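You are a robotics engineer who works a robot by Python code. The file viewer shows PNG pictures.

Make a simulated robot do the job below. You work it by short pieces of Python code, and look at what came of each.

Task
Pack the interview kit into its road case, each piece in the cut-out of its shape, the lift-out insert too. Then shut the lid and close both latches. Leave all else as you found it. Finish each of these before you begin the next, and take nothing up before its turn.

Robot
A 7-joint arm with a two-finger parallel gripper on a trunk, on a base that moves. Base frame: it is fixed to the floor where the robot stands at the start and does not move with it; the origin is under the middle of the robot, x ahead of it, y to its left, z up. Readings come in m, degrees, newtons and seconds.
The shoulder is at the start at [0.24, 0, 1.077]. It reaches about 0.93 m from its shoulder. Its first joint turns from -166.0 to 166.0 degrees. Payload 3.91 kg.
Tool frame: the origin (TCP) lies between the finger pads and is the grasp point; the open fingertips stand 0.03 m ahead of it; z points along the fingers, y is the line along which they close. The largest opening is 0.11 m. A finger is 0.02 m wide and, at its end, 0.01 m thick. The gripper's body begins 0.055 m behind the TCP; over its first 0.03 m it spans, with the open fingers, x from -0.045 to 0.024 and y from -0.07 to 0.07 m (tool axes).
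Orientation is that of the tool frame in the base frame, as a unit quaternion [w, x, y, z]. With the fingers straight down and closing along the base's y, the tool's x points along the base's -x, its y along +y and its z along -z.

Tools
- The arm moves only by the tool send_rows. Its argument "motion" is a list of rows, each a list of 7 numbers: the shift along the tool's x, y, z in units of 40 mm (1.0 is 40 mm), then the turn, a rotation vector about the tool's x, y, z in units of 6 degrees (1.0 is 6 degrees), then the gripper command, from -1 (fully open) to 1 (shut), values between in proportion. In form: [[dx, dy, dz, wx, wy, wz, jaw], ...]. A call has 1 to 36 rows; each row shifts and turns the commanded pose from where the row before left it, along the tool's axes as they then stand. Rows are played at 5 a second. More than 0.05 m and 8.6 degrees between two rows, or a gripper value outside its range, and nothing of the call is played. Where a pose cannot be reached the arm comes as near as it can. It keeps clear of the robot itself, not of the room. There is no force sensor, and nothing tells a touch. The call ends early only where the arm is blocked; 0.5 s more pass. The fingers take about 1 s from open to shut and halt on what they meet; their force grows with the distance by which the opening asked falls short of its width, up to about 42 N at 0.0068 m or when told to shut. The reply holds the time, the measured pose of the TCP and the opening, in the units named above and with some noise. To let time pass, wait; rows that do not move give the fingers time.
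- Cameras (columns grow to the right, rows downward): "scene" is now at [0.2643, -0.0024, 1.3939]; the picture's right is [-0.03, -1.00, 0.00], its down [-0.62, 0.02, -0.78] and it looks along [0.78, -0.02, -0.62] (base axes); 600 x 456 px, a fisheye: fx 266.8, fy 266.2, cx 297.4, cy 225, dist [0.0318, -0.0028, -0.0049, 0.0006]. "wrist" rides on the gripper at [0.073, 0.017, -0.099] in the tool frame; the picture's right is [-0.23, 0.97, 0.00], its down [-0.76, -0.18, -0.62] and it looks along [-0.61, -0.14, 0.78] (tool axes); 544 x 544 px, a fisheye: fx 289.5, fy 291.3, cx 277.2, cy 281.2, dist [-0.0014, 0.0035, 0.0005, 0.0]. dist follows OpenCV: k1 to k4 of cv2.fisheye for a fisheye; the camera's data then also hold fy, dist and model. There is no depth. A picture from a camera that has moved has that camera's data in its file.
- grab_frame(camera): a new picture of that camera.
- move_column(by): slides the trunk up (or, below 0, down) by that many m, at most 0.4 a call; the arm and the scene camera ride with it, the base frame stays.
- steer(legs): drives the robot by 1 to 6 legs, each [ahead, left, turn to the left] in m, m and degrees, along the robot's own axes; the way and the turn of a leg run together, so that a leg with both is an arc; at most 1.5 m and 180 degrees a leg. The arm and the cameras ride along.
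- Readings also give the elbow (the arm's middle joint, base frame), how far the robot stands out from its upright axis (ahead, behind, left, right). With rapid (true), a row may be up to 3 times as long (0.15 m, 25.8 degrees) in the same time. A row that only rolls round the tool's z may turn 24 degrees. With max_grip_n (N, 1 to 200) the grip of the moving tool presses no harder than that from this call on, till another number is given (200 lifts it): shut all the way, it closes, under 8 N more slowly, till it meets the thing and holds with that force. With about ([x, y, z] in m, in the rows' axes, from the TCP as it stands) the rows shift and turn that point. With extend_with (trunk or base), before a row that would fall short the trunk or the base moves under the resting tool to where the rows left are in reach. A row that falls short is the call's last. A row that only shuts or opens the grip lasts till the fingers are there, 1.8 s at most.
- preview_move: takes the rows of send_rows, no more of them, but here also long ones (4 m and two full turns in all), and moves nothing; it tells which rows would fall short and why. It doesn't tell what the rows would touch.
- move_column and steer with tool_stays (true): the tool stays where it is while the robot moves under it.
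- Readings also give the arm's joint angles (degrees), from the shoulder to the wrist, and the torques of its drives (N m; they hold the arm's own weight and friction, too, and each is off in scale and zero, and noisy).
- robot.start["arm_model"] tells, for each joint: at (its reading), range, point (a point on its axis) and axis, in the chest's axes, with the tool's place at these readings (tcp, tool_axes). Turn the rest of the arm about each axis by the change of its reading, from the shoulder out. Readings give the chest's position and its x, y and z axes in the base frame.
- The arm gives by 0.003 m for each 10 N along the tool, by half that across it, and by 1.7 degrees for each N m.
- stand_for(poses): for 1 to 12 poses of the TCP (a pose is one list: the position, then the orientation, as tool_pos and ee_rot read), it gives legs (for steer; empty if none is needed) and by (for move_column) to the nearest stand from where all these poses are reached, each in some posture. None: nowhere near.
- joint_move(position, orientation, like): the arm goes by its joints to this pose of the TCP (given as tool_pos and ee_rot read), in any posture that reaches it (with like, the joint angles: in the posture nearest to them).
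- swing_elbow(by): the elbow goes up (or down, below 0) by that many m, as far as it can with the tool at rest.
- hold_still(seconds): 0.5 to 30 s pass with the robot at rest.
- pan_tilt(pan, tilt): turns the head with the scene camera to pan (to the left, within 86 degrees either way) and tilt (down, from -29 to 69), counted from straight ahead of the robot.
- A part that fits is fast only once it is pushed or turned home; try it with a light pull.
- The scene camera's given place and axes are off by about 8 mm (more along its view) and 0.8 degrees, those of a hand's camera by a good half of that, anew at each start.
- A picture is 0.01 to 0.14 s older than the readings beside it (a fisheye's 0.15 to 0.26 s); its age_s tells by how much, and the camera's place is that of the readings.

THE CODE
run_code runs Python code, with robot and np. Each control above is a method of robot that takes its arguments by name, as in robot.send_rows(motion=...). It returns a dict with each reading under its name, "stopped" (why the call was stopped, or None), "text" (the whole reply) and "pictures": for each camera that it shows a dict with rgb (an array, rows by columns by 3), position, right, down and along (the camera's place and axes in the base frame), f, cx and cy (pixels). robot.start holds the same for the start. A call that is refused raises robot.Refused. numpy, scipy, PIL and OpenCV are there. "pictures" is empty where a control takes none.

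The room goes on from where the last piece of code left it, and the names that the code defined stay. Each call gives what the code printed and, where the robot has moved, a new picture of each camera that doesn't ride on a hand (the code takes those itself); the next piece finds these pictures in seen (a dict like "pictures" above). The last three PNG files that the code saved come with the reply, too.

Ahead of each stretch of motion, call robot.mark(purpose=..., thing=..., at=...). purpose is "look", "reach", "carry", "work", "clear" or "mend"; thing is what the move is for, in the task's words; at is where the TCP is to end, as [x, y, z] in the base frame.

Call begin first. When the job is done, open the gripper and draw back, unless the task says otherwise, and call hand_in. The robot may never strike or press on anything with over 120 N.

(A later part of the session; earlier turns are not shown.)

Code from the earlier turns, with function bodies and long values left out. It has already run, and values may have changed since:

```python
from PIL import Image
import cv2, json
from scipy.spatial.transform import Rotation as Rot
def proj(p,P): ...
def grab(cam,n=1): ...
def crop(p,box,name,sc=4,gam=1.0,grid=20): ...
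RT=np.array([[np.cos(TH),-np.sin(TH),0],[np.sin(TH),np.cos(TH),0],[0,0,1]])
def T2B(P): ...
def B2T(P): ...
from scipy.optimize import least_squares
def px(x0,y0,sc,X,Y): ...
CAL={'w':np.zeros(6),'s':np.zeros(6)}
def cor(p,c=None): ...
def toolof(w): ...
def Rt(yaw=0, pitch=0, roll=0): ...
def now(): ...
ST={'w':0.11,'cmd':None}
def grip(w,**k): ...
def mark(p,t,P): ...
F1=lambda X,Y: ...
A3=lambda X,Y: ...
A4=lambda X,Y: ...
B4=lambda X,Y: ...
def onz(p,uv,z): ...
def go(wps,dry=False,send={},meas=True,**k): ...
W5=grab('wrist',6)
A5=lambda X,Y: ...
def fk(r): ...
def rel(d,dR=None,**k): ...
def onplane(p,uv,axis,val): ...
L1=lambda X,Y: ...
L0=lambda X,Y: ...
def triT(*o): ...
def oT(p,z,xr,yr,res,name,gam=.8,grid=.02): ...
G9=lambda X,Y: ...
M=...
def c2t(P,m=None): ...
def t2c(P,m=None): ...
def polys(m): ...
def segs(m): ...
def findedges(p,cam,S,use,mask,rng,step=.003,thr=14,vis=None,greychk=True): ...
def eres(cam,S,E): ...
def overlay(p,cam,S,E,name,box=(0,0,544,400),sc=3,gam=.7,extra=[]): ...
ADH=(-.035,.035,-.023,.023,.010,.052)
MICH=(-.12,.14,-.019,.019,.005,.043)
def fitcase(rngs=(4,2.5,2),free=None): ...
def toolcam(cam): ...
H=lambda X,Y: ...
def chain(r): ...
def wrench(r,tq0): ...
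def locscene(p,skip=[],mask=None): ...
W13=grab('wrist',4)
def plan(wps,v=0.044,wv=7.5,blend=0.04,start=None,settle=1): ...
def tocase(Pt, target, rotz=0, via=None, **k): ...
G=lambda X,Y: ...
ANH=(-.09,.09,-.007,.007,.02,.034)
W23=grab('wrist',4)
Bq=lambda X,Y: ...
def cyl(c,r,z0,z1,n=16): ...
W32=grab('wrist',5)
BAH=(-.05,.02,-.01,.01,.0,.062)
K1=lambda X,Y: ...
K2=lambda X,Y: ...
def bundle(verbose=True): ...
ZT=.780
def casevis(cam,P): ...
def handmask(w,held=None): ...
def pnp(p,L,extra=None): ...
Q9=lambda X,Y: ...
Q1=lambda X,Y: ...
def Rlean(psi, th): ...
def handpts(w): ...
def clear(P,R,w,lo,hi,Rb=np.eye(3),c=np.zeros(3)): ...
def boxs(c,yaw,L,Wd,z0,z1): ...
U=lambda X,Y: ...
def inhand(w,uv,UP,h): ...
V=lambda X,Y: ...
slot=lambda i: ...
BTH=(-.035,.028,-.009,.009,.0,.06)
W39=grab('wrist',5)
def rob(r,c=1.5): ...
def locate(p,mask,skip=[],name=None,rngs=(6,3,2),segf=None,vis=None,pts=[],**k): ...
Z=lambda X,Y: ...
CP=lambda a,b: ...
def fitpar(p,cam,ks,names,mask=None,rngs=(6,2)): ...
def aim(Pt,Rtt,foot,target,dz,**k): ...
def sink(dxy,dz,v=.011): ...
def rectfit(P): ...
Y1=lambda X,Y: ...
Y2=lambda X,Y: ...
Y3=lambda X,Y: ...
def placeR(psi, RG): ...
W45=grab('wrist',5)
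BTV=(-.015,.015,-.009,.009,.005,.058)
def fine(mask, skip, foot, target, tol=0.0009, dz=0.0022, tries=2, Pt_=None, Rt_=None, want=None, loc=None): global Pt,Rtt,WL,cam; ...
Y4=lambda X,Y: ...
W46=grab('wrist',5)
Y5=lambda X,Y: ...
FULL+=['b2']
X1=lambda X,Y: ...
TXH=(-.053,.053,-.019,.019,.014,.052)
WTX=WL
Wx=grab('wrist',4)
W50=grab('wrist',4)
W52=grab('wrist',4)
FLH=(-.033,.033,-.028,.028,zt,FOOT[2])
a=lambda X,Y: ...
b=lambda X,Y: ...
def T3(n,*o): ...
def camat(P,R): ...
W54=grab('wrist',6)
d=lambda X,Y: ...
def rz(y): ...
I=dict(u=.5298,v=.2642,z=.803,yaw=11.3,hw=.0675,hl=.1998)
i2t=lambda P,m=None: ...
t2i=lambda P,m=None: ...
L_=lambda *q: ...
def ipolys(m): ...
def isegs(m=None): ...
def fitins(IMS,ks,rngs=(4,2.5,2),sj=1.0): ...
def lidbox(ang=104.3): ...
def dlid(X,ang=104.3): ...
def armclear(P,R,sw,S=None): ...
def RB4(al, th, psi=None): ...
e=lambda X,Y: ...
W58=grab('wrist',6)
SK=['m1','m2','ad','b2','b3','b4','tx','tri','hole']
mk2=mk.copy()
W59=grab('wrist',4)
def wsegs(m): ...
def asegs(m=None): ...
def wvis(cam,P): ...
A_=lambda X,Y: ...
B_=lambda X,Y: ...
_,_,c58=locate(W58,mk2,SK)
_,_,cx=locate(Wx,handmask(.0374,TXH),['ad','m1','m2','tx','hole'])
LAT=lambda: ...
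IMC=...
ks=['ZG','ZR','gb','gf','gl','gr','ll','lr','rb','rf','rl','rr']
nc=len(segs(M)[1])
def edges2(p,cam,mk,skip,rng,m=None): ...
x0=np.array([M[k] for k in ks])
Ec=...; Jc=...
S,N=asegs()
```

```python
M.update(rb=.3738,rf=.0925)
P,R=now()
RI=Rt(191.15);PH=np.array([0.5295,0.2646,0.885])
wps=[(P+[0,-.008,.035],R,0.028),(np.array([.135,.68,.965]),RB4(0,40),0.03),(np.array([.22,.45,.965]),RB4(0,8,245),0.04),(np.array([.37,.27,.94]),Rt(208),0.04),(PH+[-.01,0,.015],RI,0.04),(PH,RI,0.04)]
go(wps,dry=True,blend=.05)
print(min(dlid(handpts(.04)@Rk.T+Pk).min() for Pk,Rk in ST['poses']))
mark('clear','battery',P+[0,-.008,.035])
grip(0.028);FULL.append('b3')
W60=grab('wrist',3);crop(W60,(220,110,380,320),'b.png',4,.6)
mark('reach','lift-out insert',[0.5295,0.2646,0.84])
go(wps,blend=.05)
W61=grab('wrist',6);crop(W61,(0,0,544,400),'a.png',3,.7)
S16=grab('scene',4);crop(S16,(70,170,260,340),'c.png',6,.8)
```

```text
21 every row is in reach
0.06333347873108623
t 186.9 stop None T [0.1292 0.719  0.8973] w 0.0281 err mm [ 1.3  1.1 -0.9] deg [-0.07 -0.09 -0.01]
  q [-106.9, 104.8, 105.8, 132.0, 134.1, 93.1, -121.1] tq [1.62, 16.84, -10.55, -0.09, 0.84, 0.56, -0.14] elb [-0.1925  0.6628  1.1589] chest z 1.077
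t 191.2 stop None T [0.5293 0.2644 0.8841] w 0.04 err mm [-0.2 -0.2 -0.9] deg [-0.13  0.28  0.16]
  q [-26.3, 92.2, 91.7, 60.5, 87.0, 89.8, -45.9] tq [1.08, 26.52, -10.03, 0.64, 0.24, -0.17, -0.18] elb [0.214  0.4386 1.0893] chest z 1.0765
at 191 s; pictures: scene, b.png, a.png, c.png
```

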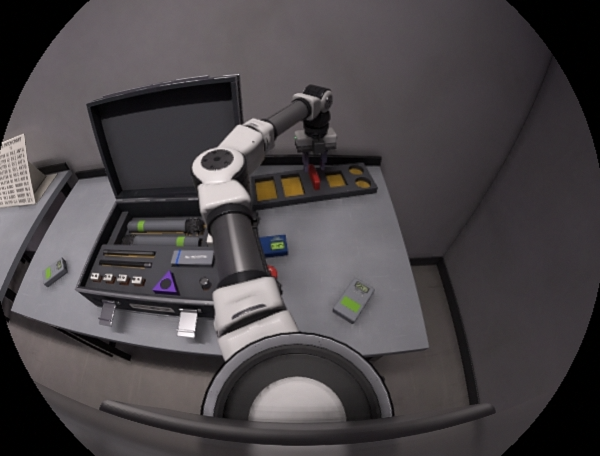

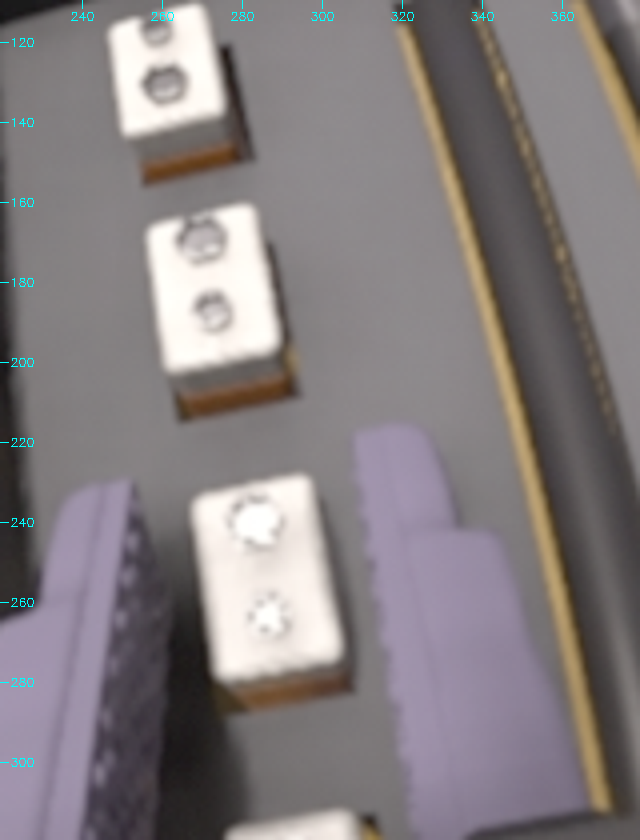

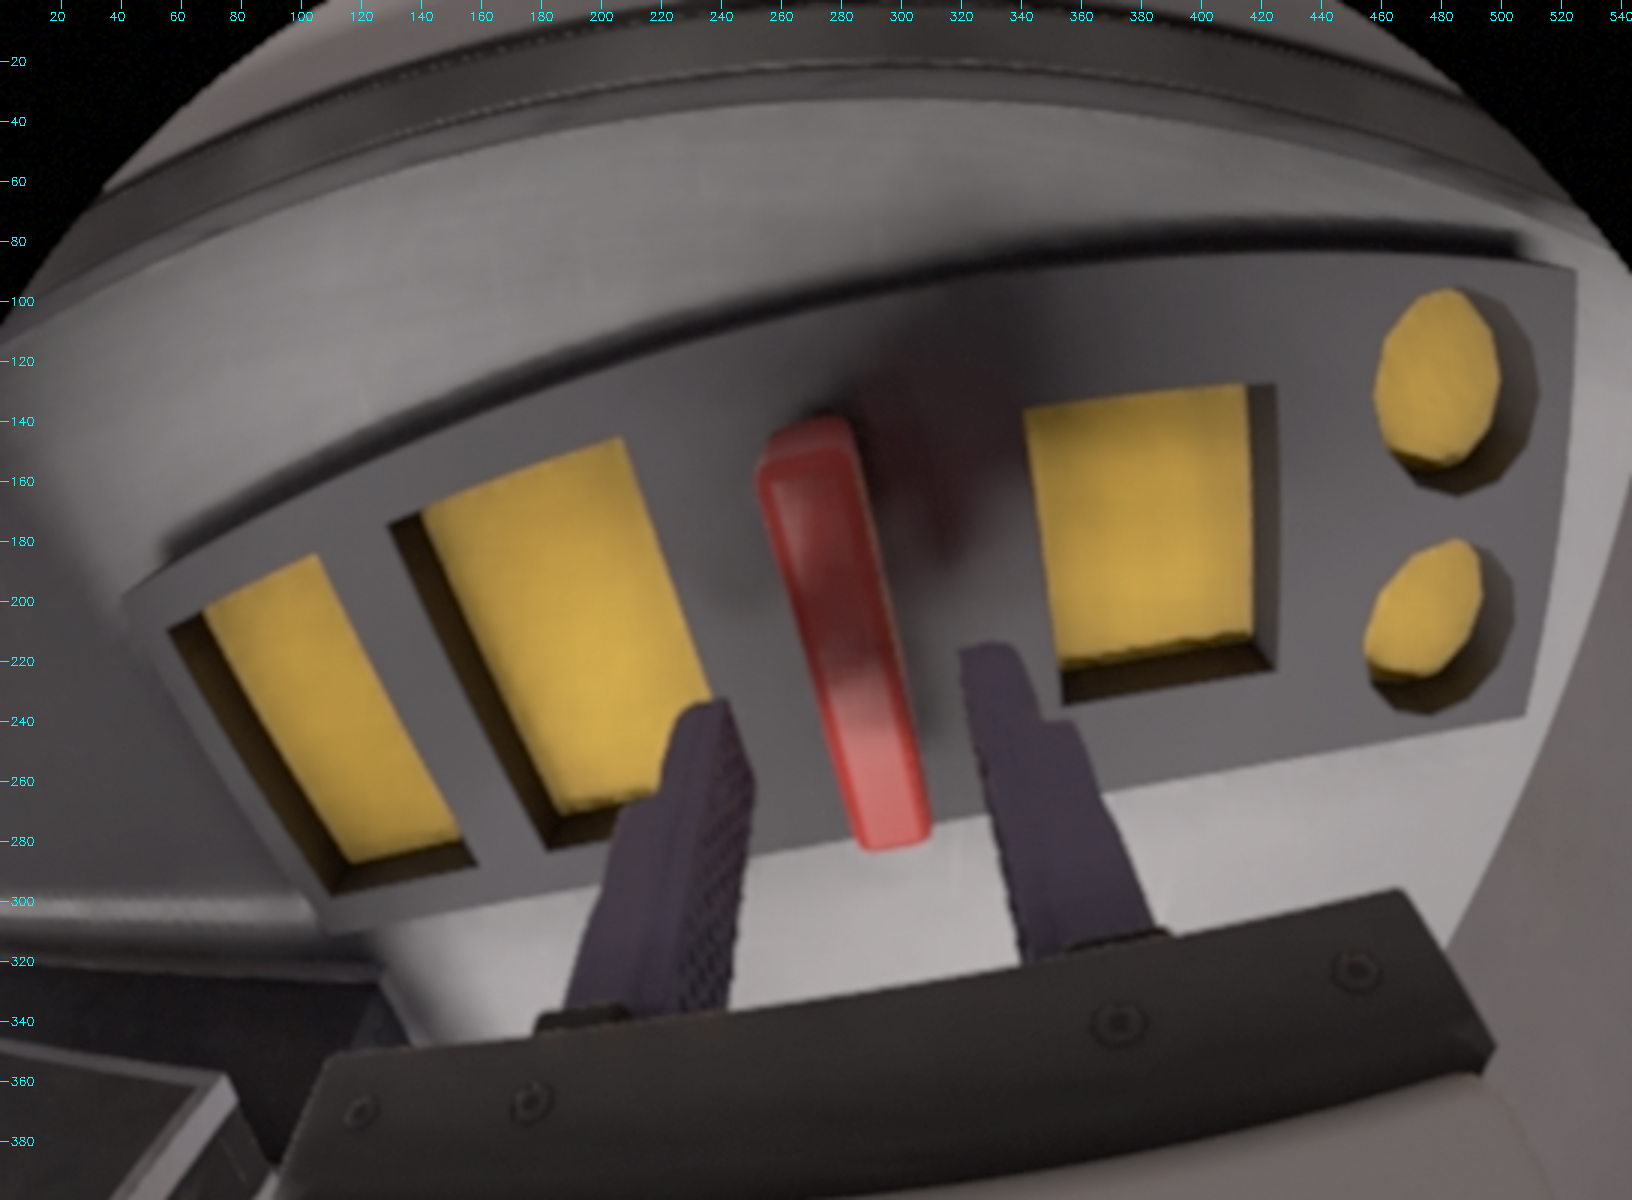

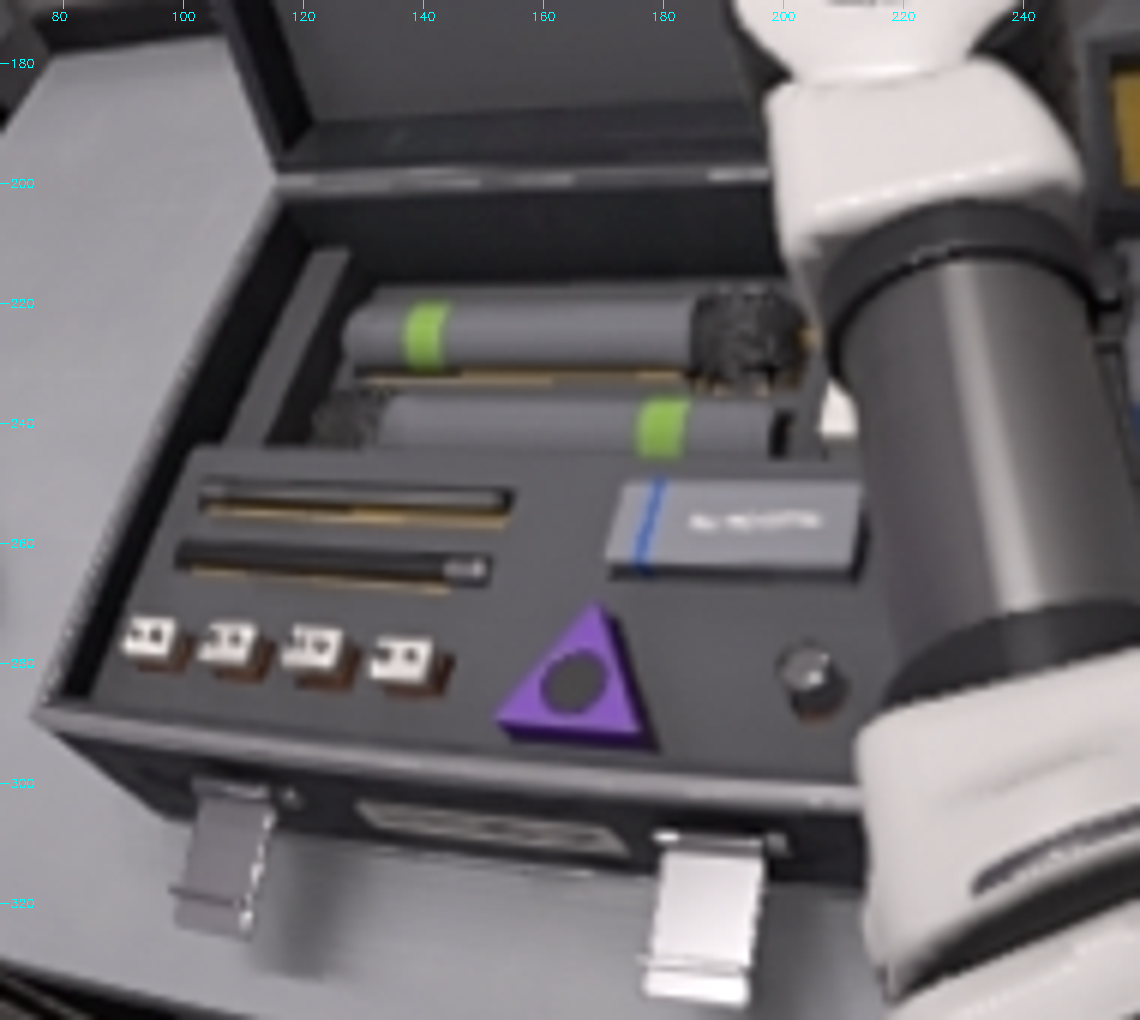

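```python
IMS=[(W54,handmask(.04)),(W46,handmask(.04)),(W50,handmask(.072)),(W61,handmask(.04))]
J,Es=fitins(IMS,list(I.keys()),rngs=(5,2.5,1.5))
overlay(W61,cor(W61,CAL['w']+J[3]),isegs()[0],Es[3],'a.png',box=(0,40,544,340),sc=3)
c54,c61=cor(W54,CAL['w']+J[0]),cor(W61,CAL['w']+J[3])
for n,q1_,q2_ in [('h1',(762,432),(933,836)),('h2',(838,412),(858,855)),('h3',(913,741),(754,470)),('h4',(852,755),(850,445))]:
    X,r_=triT((c54,H(*q1_)),(c61,H(*q2_)));print(n,X,t2i(X),r_)
```

```text
[(594, 0.12), (347, 0.16), (271, 0.15), (561, 0.08)] [[ 0.2  0.  -0.8  0.4  0.3  0.7]
 [-0.5  0.1 -0.5 -0.2  0.8  0.1]
 [ 0.3 -0.3  1.1  1.2  1.7  0.4]
 [ 0.4 -0.2 -0.1 -1.  -1.2 -0.2]]
{'u': 0.5291, 'v': 0.2644, 'z': 0.8048, 'yaw': 11.1845, 'hw': 0.0671, 'hl': 0.1992, 'rx0': -0.0376, 'rx1': 0.0374, 'rxt0': -0.1054, 'rxt1': -0.046, 'pR0': -0.0521, 'pR1': 0.0516, 'pRt0': 0.0387, 'pRt1': 0.1015, 'pL0': -0.0521, 'pL1': 0.0517, 'pLt0': 0.1243, 'pLt1': 0.1872, 'c1s': -0.0332, 'c1t': -0.1589, 'c1r': 0.0267, 'c2s': 0.0329, 'c2t': -0.159, 'c2r': 0.0267}
h1 [0.4873 0.2474 0.8378] [-0.0444 -0.0086  0.033 ] [[-0.1, 0.0], [-0.1, -0.0]]
h2 [0.4833 0.2645 0.839 ] [-0.0449  0.0091  0.0342] [[-0.3, 0.0], [-0.3, 0.0]]
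h3 [0.5709 0.281  0.8388] [0.0442 0.0082 0.034 ] [[-0.3, -0.0], [-0.5, 0.0]]
h4 [0.5747 0.2643 0.8388] [ 0.0447 -0.0089  0.034 ] [[-0.6, 0.0], [-1.0, 0.0]]
at 191 s; pictures: a.png
```

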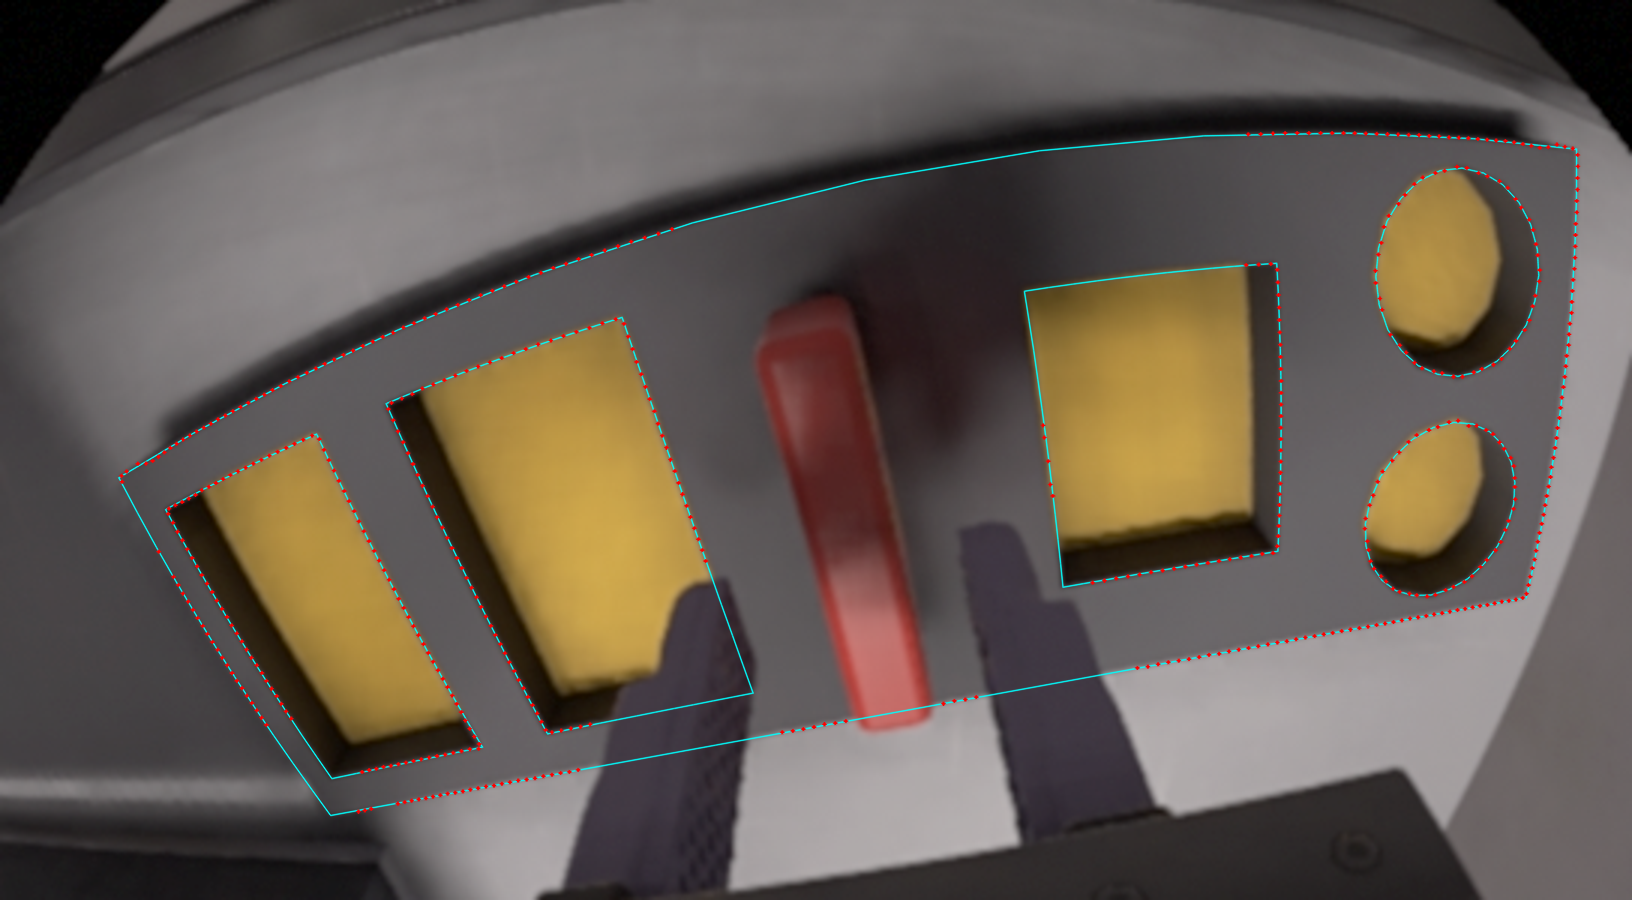

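```python
RI=Rt(191.2)
go([(np.array([0.5291,0.2644,0.8405]),RI,0.034)],v=.018)
grip(0.0)
W62=grab('wrist',6);PG,RG=now()
def ins_in_tool(p,mk,x0,rngs=(5,2,1.5),name=None):
    # pose of the insert's top centre in the tool frame (position, rotvec on a nominal rotation)
    Pb,Rb=toolof(p);c=cor(p);S0_=t2i(B2T(isegs()[0]));RN=np.array([[1,0,0],[0,-1,0],[0,0,-1.]])
    SS=lambda x:Pb+(x[:3]+S0_@(Rot.from_rotvec(x[3:]).as_matrix()@RN).T)@Rb.T
    x=np.array(x0,float)
    for rng in rngs:
        S=SS(x);E=findedges(p,c,S,[True]*len(S),mk,rng,thr=7)
        x=least_squares(lambda x:rob(eres(c,SS(x),E)/.5),x,x_scale=.001).x
    print('insert in tool mm',np.round(x[:3]*1e3,1),'deg',np.round(np.degrees(x[3:]),2),'n',len(E),'mad %.2f'%np.median(abs(eres(c,SS(x),E))))
    if name:overlay(p,c,SS(x),E,name,box=(0,30,544,370),sc=3,gam=.6)
    return x,Rot.from_rotvec(x[3:]).as_matrix()@RN
HM=handmask(.018,(-.046,.046,-.01,.01,0,.036))
xI,RIT=ins_in_tool(W62,HM,[0,0,PG[2]-I['z'],0,0,0],name='a.png')
print(PG+RG@xI[:3],np.degrees(Rot.from_matrix(RG@RIT).as_euler('zyx')))
```

```text
t 192.6 stop None T [0.5297 0.2643 0.8395] w 0.0337 err mm [ 0.6 -0.1 -1. ] deg [-0.14 -0.31 -0.05]
  q [-26.5, 89.0, 93.8, 61.0, 89.1, 86.0, -46.1] tq [1.73, 27.31, -10.76, 0.12, 0.13, -0.08, -0.14] elb [0.2135 0.4407 1.0688] chest z 1.0765
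t 193.6 stop None T [0.5297 0.2642 0.8397] w 0.0178 err mm [ 0.6 -0.2 -0.8] deg [-0.14 -0.32 -0.07]
  q [-26.5, 89.0, 93.8, 61.0, 89.1, 86.0, -46.1] tq [1.24, 26.66, -10.61, 1.26, 0.2, -0.18, -0.16] elb [0.2135 0.4407 1.0688] chest z 1.0765
insert in tool mm [-2.  -1.1 33.8] deg [ 0.06 -0.26  0.05] n 471 mad 0.12
[0.5277 0.2648 0.8059] [11.0808 -0.052  -0.131 ]
at 194 s; pictures: scene, a.png
```

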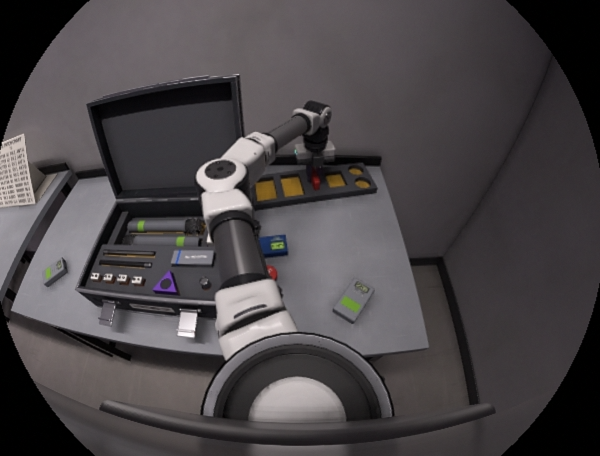

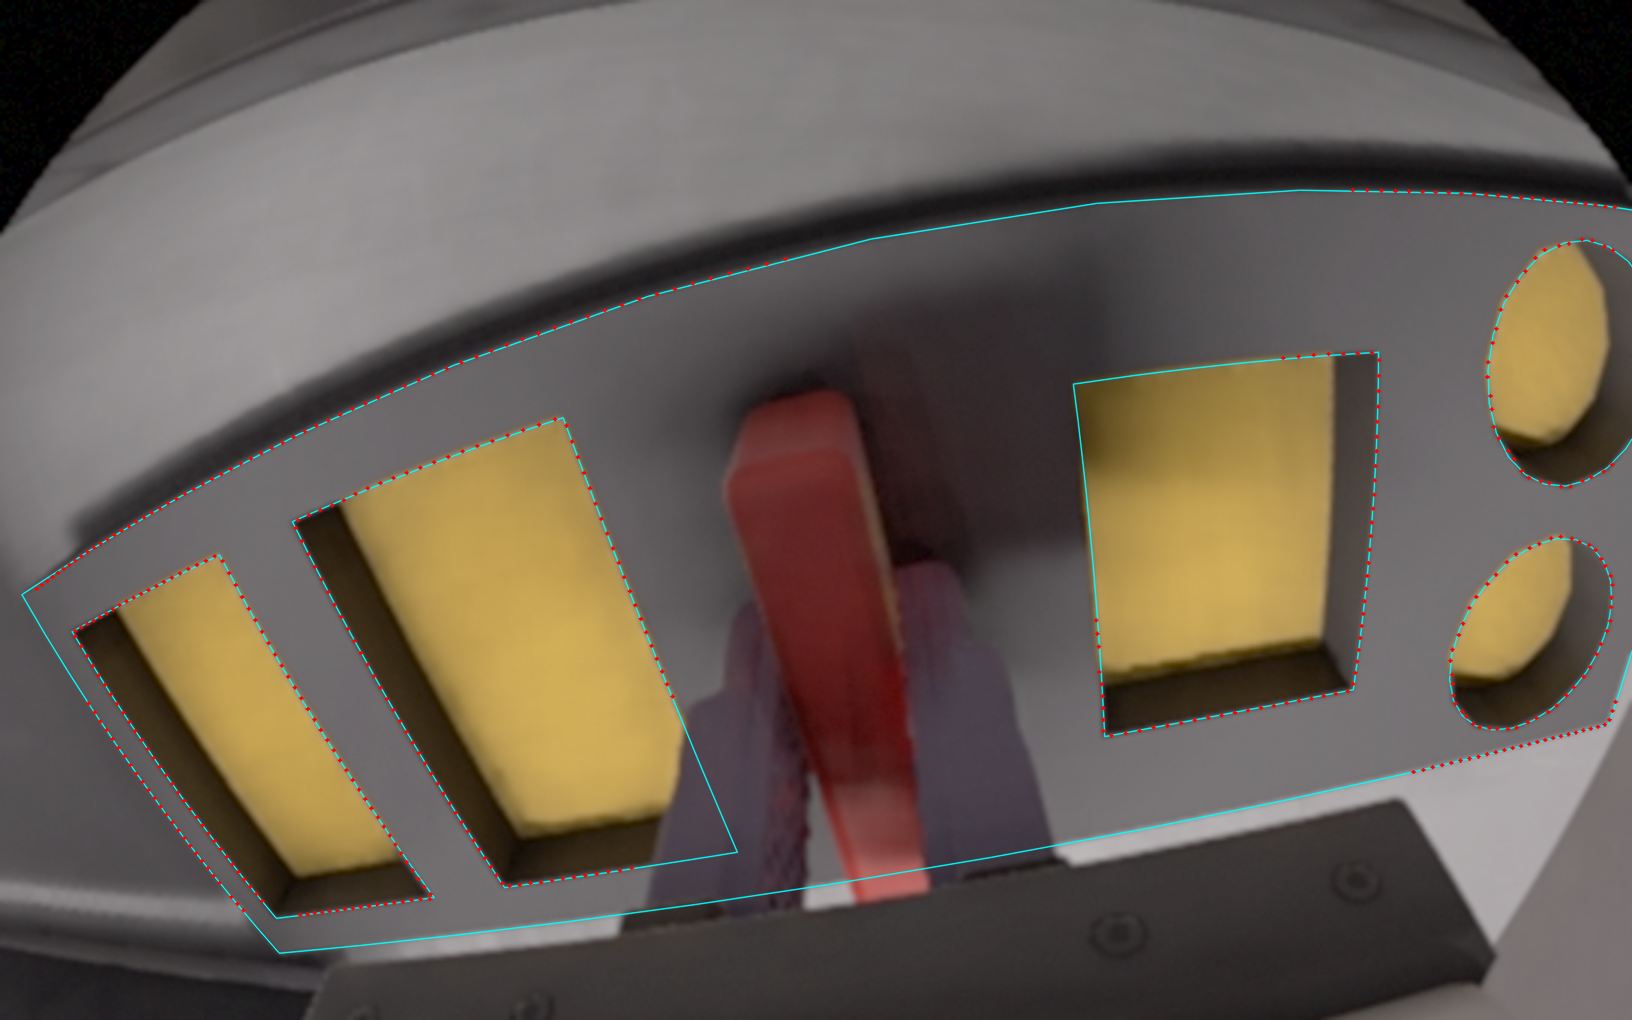

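```python
TI=I['z']-ZT
ipts=np.array([[s_*I['hw'],t_*I['hl'],z_] for s_ in np.linspace(-1,1,9) for t_ in np.linspace(-1,1,21) for z_ in(0,-TI)])@RIT.T+xI[:3]
def tool_for_insert(c,yaw,tilt=0,x=None,Rit=None):
    x=xI if x is None else x;Rit=RIT if Rit is None else Rit
    Rw=rz(yaw)@Rot.from_euler('x',tilt,degrees=True).as_matrix();R=Rw@Rit.T;return np.array(c)-R@x[:3],R
RC_=np.array([(M['fb']+M['gb'])/2,(M['gl']+M['gr'])/2,0]);print(RC_)
PHv,RHv=tool_for_insert(c2t(RC_+[-.001,-.001,M['ZR']+.009+TI]),M['yaw'],-1.0)
RL=tool_for_insert([0,0,0],M['yaw'])[1]
wps=[(PG+[-.002,-.006,.018],RG,0),(np.array([.505,.215,.90]),rz(-5)@RG,0),(np.array([.40,.205,.965]),RL,0),(np.array([.275,.225,.98]),RL,0),(np.array([.285,.62,.98]),RL,0),(PHv+[0,0,.012],RHv,0),(PHv,RHv,0)]
go(wps,dry=True,blend=.06,v=.036)
for Pk,Rk in ST['poses']:
    X=ipts@Rk.T+Pk;ov=X[(X[:,0]<.39)&(X[:,1]>.445)]
    print(Pk,'ins-lid %.3f hand-lid %.3f'%(dlid(X).min(),dlid(handpts(.018)@Rk.T+Pk).min()),'over case %.3f'%(ov[:,2].min()-.886) if len(ov) else '')
```

```text
[0.304  0.6597 0.    ]
25 every row is in reach
[0.5265 0.2561 0.8589] ins-lid 0.050 hand-lid 0.147 
[0.5141 0.2327 0.8828] ins-lid 0.036 hand-lid 0.166 
[0.4949 0.2166 0.9045] ins-lid 0.037 hand-lid 0.178 
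[0.4664 0.2113 0.9239] ins-lid 0.039 hand-lid 0.181 
[0.4358 0.2087 0.9422] ins-lid 0.040 hand-lid 0.184 
[0.404  0.2084 0.9567] ins-lid 0.040 hand-lid 0.185 
[0.3708 0.2105 0.9668] ins-lid 0.038 hand-lid 0.185 
[0.3361 0.2152 0.9727] ins-lid 0.033 hand-lid 0.189 
[0.3056 0.2248 0.9763] ins-lid 0.035 hand-lid 0.193 
[0.2859 0.2434 0.9787] ins-lid 0.045 hand-lid 0.188 
[0.277  0.2711 0.9799] ins-lid 0.054 hand-lid 0.173 over case 0.035
[0.2771 0.3062 0.98  ] ins-lid 0.054 hand-lid 0.150 over case 0.035
[0.278  0.3421 0.98  ] ins-lid 0.053 hand-lid 0.119 over case 0.035
[0.2789 0.378  0.98  ] ins-lid 0.052 hand-lid 0.089 over case 0.035
[0.2798 0.4139 0.98  ] ins-lid 0.051 hand-lid 0.065 over case 0.035
[0.2807 0.4497 0.98  ] ins-lid 0.049 hand-lid 0.056 over case 0.035
[0.2816 0.4856 0.98  ] ins-lid 0.048 hand-lid 0.055 over case 0.035
[0.2825 0.5215 0.98  ] ins-lid 0.047 hand-lid 0.054 over case 0.035
[0.2834 0.5574 0.98  ] ins-lid 0.046 hand-lid 0.053 over case 0.035
[0.2843 0.5932 0.98  ] ins-lid 0.045 hand-lid 0.052 over case 0.035
[0.2898 0.6273 0.9761] ins-lid 0.039 hand-lid 0.046 over case 0.031
[0.3012 0.6515 0.9668] ins-lid 0.026 hand-lid 0.033 over case 0.019
[0.3049 0.6586 0.9562] ins-lid 0.020 hand-lid 0.027 over case 0.008
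[0.3049 0.6586 0.9519] ins-lid 0.019 hand-lid 0.026 over case 0.004
at 194 s; pictures: scene
```

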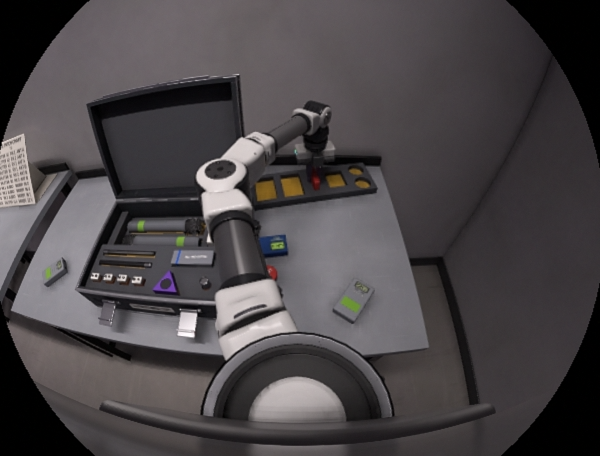

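```python
wps[-1]=(PHv+[0,0,.003],RHv,0);wps[-2]=(PHv+[0,0,.015],RHv,0)
mark('carry','lift-out insert',PHv-[0,0,.046])
go(wps,blend=.06,v=.036)
W63=grab('wrist',6)
xI,RIT=ins_in_tool(W63,HM,xI)
crop(W63,(0,0,544,400),'a.png',3,.55)
S17=grab('scene',6);crop(S17,(70,140,290,320),'b.png',7,.6)
```

```text
t 198.9 stop None T [0.3054 0.6582 0.957 ] w 0.0178 err mm [ 0.5 -0.4  2.1] deg [ 0.55  0.24 -0.09]
  q [-84.4, 94.7, 82.5, 90.2, 84.8, 97.4, -7.1] tq [1.22, 23.02, -13.31, 0.45, 0.11, -0.19, -0.22] elb [-0.0526  0.67    1.1119] chest z 1.0782
insert in tool mm [-1.9 -1.1 33.8] deg [-0.02 -0.32  0.05] n 526 mad 0.11
at 199 s; pictures: scene, a.png, b.png
```

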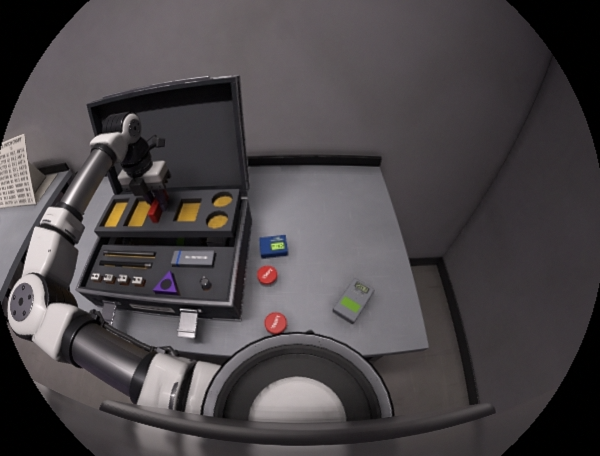

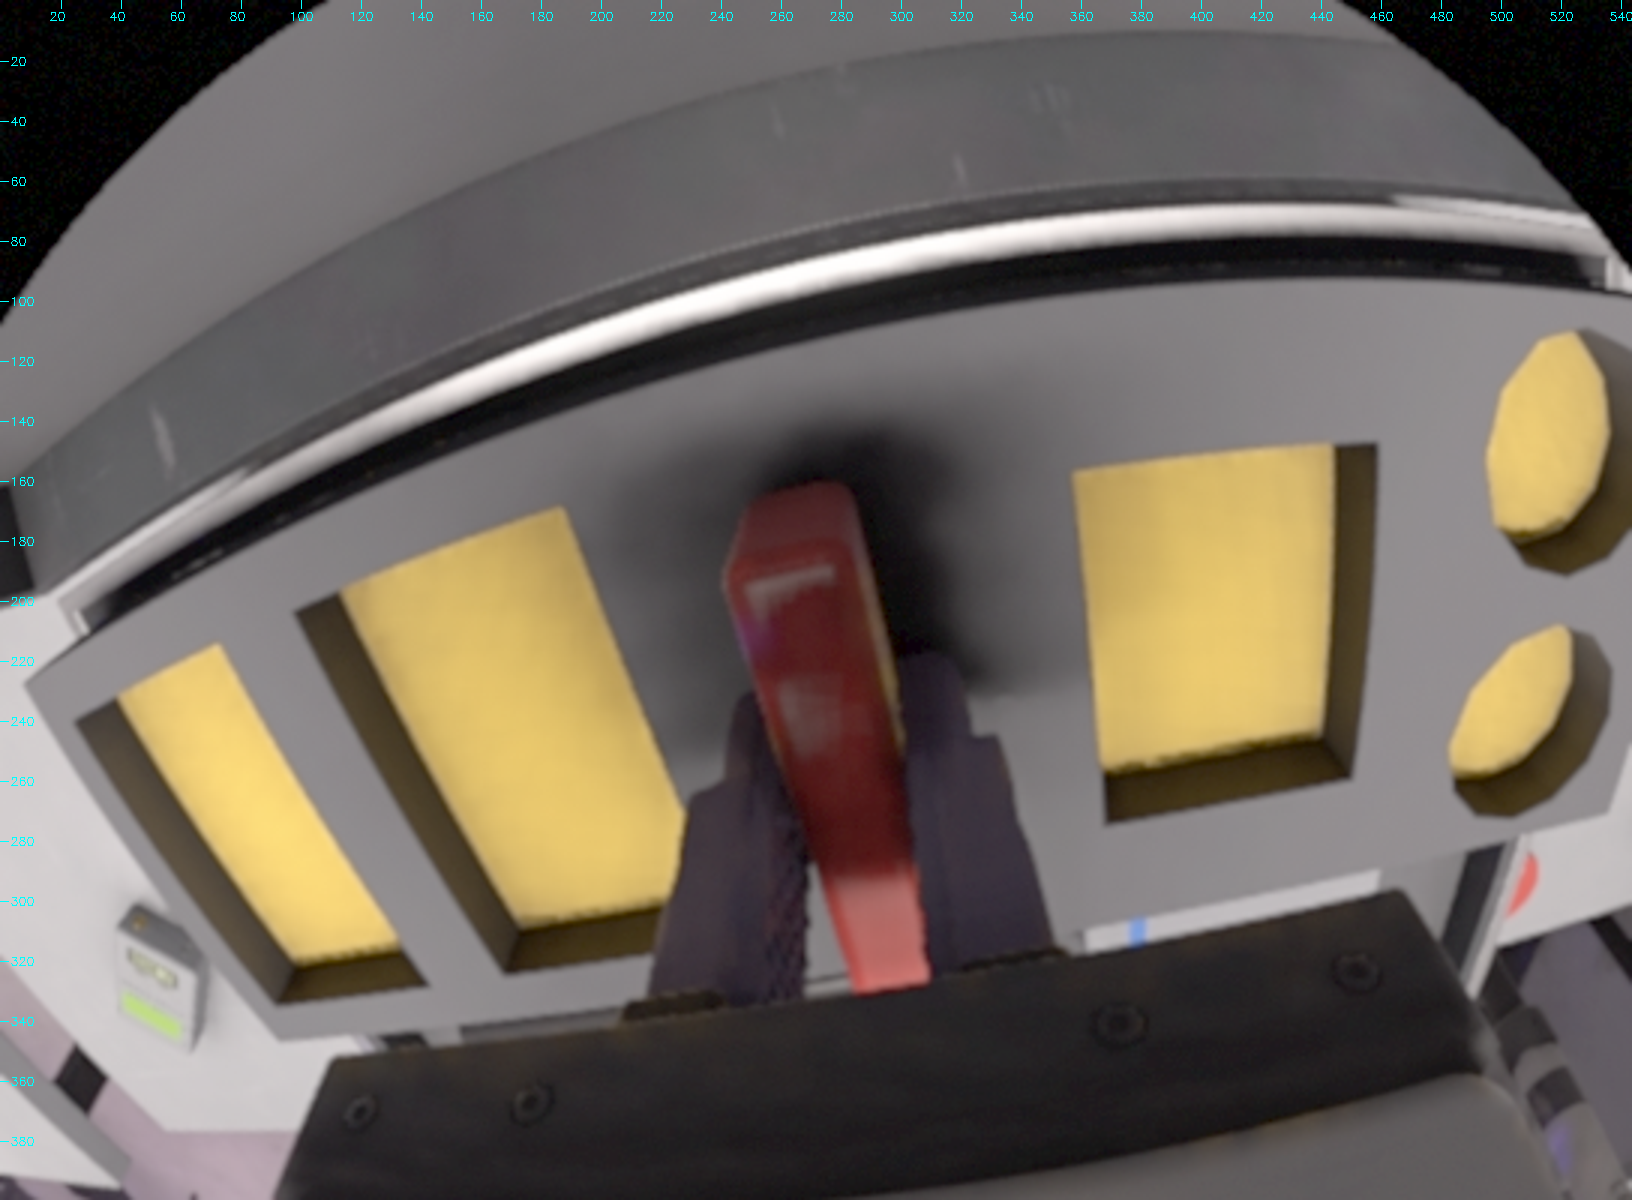

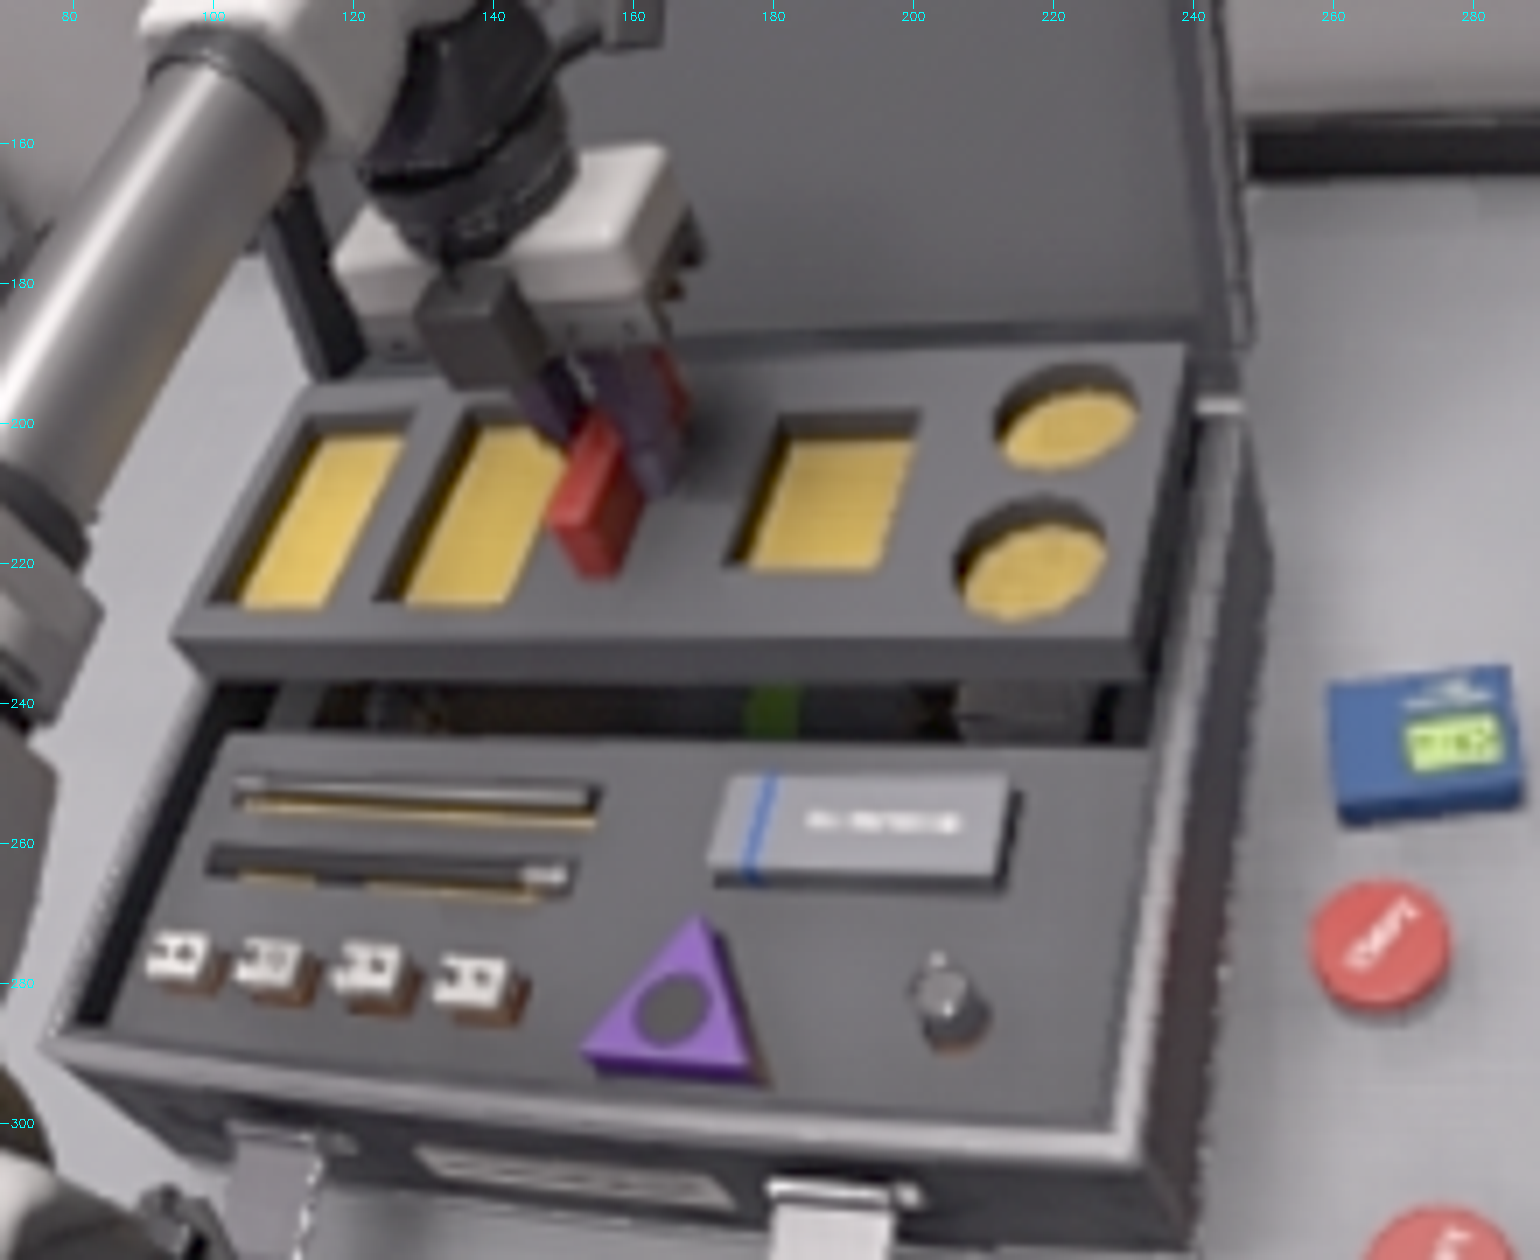

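```python
def insmask(p):
    Pb,Rb=toolof(p);c=cor(p);mk=HM.copy()
    g=np.array([[s_*I['hw'],t_*I['hl'],z_] for s_,t_ in [(1,t_) for t_ in np.linspace(-1,1,25)]+[(s_,1) for s_ in np.linspace(1,-1,9)]+[(-1,t_) for t_ in np.linspace(1,-1,25)]+[(s_,-1) for s_ in np.linspace(-1,1,9)] for z_ in(0,)])
    m2=np.zeros_like(mk)
    for z_ in(0,-TI):
        cv2.fillPoly(m2,[proj(c,Pb+((g+[0,0,z_])@RIT.T+xI[:3])@Rb.T).round().astype(np.int32)],1)
    return mk|cv2.dilate(m2,np.ones((5,5),np.uint8))
MI=insmask(W63)
S,N=asegs();cam=cor(W63)
def multi(p,cam,S,boxes,name,sc=8,gam=.5,extra=[],E=None):
    ims=[]
    for bx in boxes:
        overlay(p,cam,S,E,'t.png',box=bx,sc=sc,gam=gam,extra=extra);ims.append(np.array(Image.open('t.png')))
    import os;os.remove('t.png')
    h=max(i.shape[0] for i in ims);Image.fromarray(np.concatenate([np.pad(i,((0,h-i.shape[0]),(0,8),(0,0))) for i in ims],1)).save(name)
multi(W63,cam,S,[(0,170,70,240),(240,55,310,125),(474,50,544,120)],'a.png')
multi(W63,cam,S,[(100,320,170,370),(330,280,400,330),(450,265,520,340)],'b.png')
```

```text
at 199 s; pictures: a.png, b.png
```

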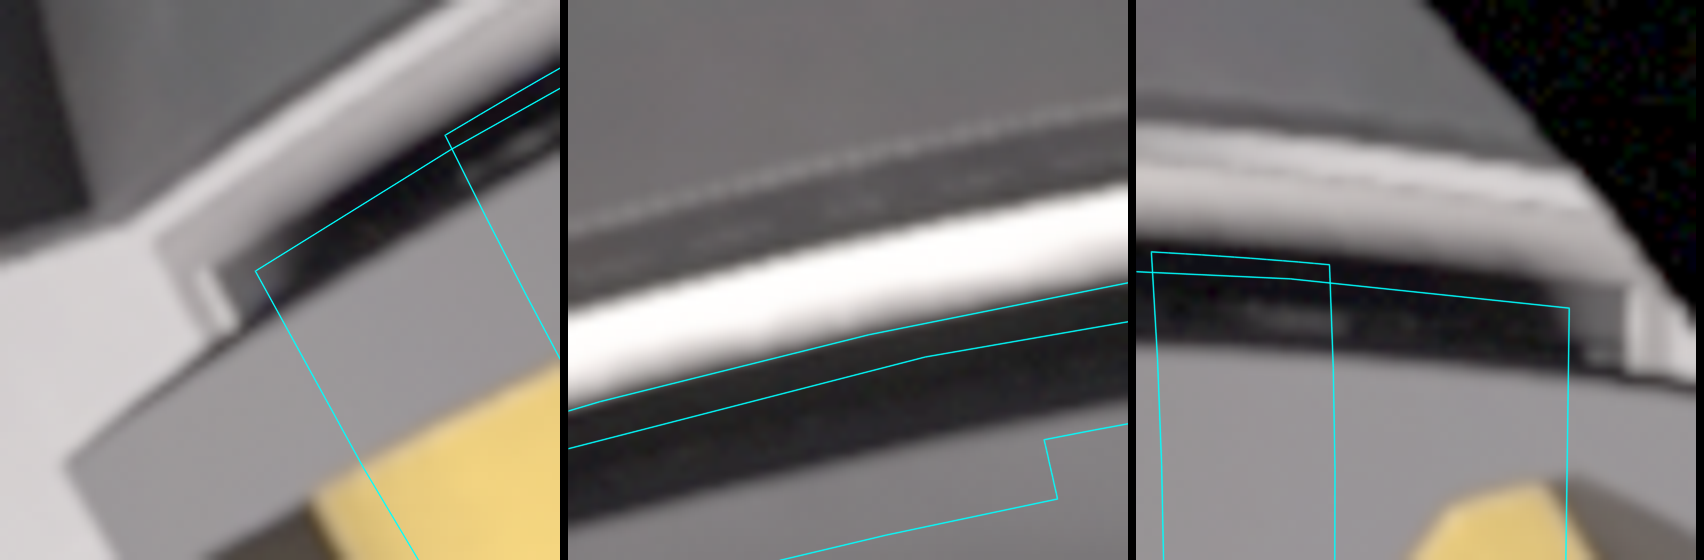

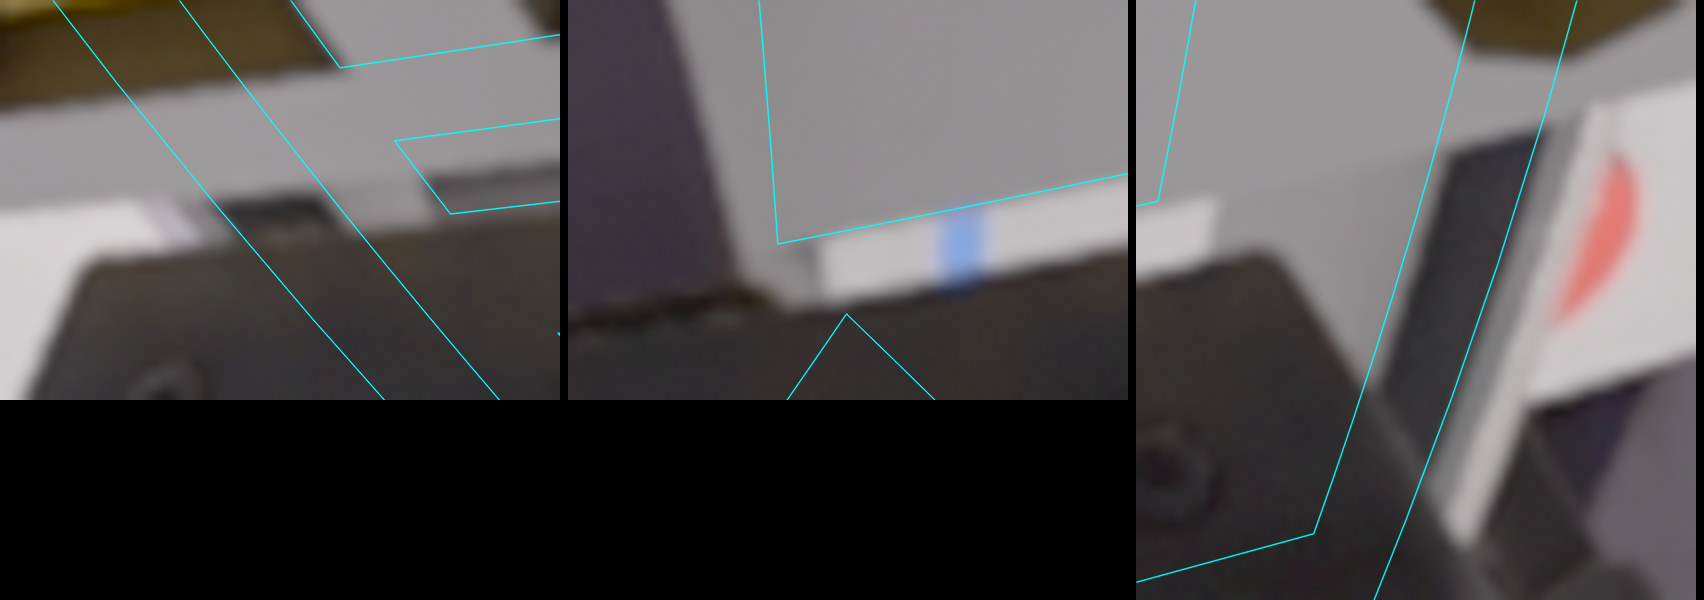

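```python
M.update(ZM=.8856,tb=.3785,tl=.8645,tr=.4548,tf=.0888)
_ws=wsegs
def wsegs(m):
    S,N=_ws(m);g=type('g',(),m)
    L=[('tL',(g.tb,g.tl),(g.tf,g.tl)),('tR',(g.tf,g.tr),(g.tb,g.tr)),('tB',(g.tb,g.tr),(g.tb,g.tl)),('tF',(g.tf,g.tl),(g.tf,g.tr))]
    return np.concatenate([S,T2B(c2t(np.array([[[*p,g.ZM],[*q,g.ZM]] for _,p,q in L]),m))]),N+[x[0] for x in L]
IMC2=[(p,m_,s_+['rB','rF']) for p,m_,s_ in IMC]+[(W63,MI,['rB','rF','lb','gL','gR','gLi','gRi','gLb','gRb','ad','m1','m2','tx','tri','hole','b1','b2','b3','b4','fF','tF'])]
Jc2=np.r_[Jc,np.zeros((1,6))];ks=['ZM','tb','tl','tr','tf','ZR','rl','rr','gl','gr'];x0=np.array([M[k] for k in ks])
for rng in(2.2,1.5):
    Ec=[edges2(p,cor(p,CAL['w']+j),mk_,sk_,rng) for (p,mk_,sk_),j in zip(IMC2,Jc2)]
    def f(x):
        S=asegs({**M,**dict(zip(ks,x))})[0];JJ=x[len(ks):].reshape(-1,6)
        return np.concatenate([rob(eres(cor(p,CAL['w']+j),S,E)/.5)*.4 for (p,_,_),j,E in zip(IMC2,JJ,Ec)]+[(JJ/[.001,.001,.001,.0015,.0015,.0015]).ravel(),(x[:len(ks)]-x0)/.005])
    x=least_squares(f,np.r_[[M[k] for k in ks],Jc2.ravel()],x_scale=.001,max_nfev=10).x
    M.update(zip(ks,map(float,x)));Jc2=x[len(ks):].reshape(-1,6)
print({k:round(M[k],4) for k in ks});print(np.round(Jc2[-1]*1e3,1))
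S,N=asegs()
for (p,_,_),j,E in zip(IMC2,Jc2,Ec):
    r=eres(cor(p,CAL['w']+j),S,E);nm=np.array(N)[E[:,0].astype(int)]
    print({n:(int((nm==n).sum()),round(float(np.median(r[nm==n])),1)) for n in ['tL','tR','tB','tF','rL','rR','fL','fR','an2'] if (nm==n).sum()>1})
def corners(Pt,Rtt):
    C=t2c(Pt+(np.array([[s_*I['hw'],t_*I['hl'],-TI] for s_,t_ in((-1,1),(1,1),(-1,-1),(1,-1))])@RIT.T+xI[:3])@Rtt.T)
    for n,X in zip(['FL','BL','FR','BR'],C):
        print(n,'gap u %.1f'%(1e3*((X[0]-M['fb']) if n[0]=='F' else (M['gb']-X[0]))),'gap v %.1f'%(1e3*((M['rl']-X[1]) if n[1]=='L' else (X[1]-M['rr']))),'over rim %.1f'%(1e3*(X[2]-M['ZR'])),'over ledge %.1f'%(1e3*(X[2]-M['ZG'])))
    return C
cam=cor(W63,CAL['w']+Jc2[-1]);Pt,Rtt=toolcam(cam);corners(Pt,Rtt)
print('by readings');corners(*now())
multi(W63,cam,S,[(0,170,70,240),(240,55,310,125),(474,50,544,120)],'a.png',E=Ec[-1])
multi(W63,cam,S,[(100,320,170,370),(330,280,400,330),(450,265,520,340)],'b.png',E=Ec[-1])
```

```text
{'ZM': 0.8848, 'tb': 0.3775, 'tl': 0.8654, 'tr': 0.4536, 'tf': 0.0859, 'ZR': 0.8843, 'rl': 0.8596, 'rr': 0.4594, 'gl': 0.8597, 'gr': 0.4598}
[-0.6 -0.5  0.6  0.4 -1.3  0.7]
{'tL': (73, 0.0), 'tB': (9, -0.1), 'tF': (32, 0.1), 'rL': (70, 0.0), 'fL': (35, 0.0), 'an2': (98, -0.0)}
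{'tL': (66, 0.1), 'tF': (41, 0.0), 'rL': (65, -0.0), 'fL': (35, -0.0), 'an2': (95, -0.2)}
{'tR': (50, -0.0), 'tB': (32, 0.0), 'tF': (36, -0.0), 'rR': (60, 0.0), 'fR': (35, -0.1)}
{'tR': (72, -0.0), 'tB': (42, -0.1), 'tF': (44, 0.0), 'rR': (70, 0.0), 'fR': (35, -0.1)}
{'tR': (12, -0.1), 'tB': (41, 0.3), 'tF': (29, -0.0), 'rR': (24, 0.0), 'fR': (20, 0.2)}
{'tL': (51, -0.2), 'tB': (20, 0.2), 'tF': (39, 0.1), 'rL': (50, -0.1), 'fL': (14, -0.2), 'an2': (96, -0.3)}
{'tB': (31, 0.1), 'tF': (35, -0.2)}
{'tR': (65, -0.1), 'tB': (26, 0.0), 'tF': (28, -0.0), 'rR': (62, 0.1), 'fR': (24, 0.3)}
{'tR': (64, 0.1), 'tB': (94, 0.1), 'tF': (66, -0.0), 'rR': (66, 0.1), 'fR': (35, 0.4), 'an2': (30, -0.3)}
{'tR': (32, 0.1), 'tB': (8, -0.6), 'rR': (32, -0.1), 'fR': (14, -0.2)}
{'tB': (18, -1.0), 'an2': (34, 0.1)}
{'tR': (13, 0.0), 'tB': (100, 0.1), 'rR': (12, -0.0), 'fR': (6, 0.4)}
FL gap u 2.8 gap v 1.0 over rim 12.0 over ledge 48.7
BL gap u 2.5 gap v 1.4 over rim 11.4 over ledge 48.1
FR gap u 1.7 gap v 0.8 over rim 15.5 over ledge 52.2
BR gap u 3.6 gap v 0.4 over rim 14.8 over ledge 51.5
by readings
FL gap u 2.2 gap v 1.9 over rim 12.8 over ledge 49.5
BL gap u 3.0 gap v 2.1 over rim 12.1 over ledge 48.8
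FR gap u 1.7 gap v -0.1 over rim 16.4 over ledge 53.1
BR gap u 3.6 gap v -0.2 over rim 15.7 over ledge 52.4
at 199 s; pictures: a.png, b.png
```

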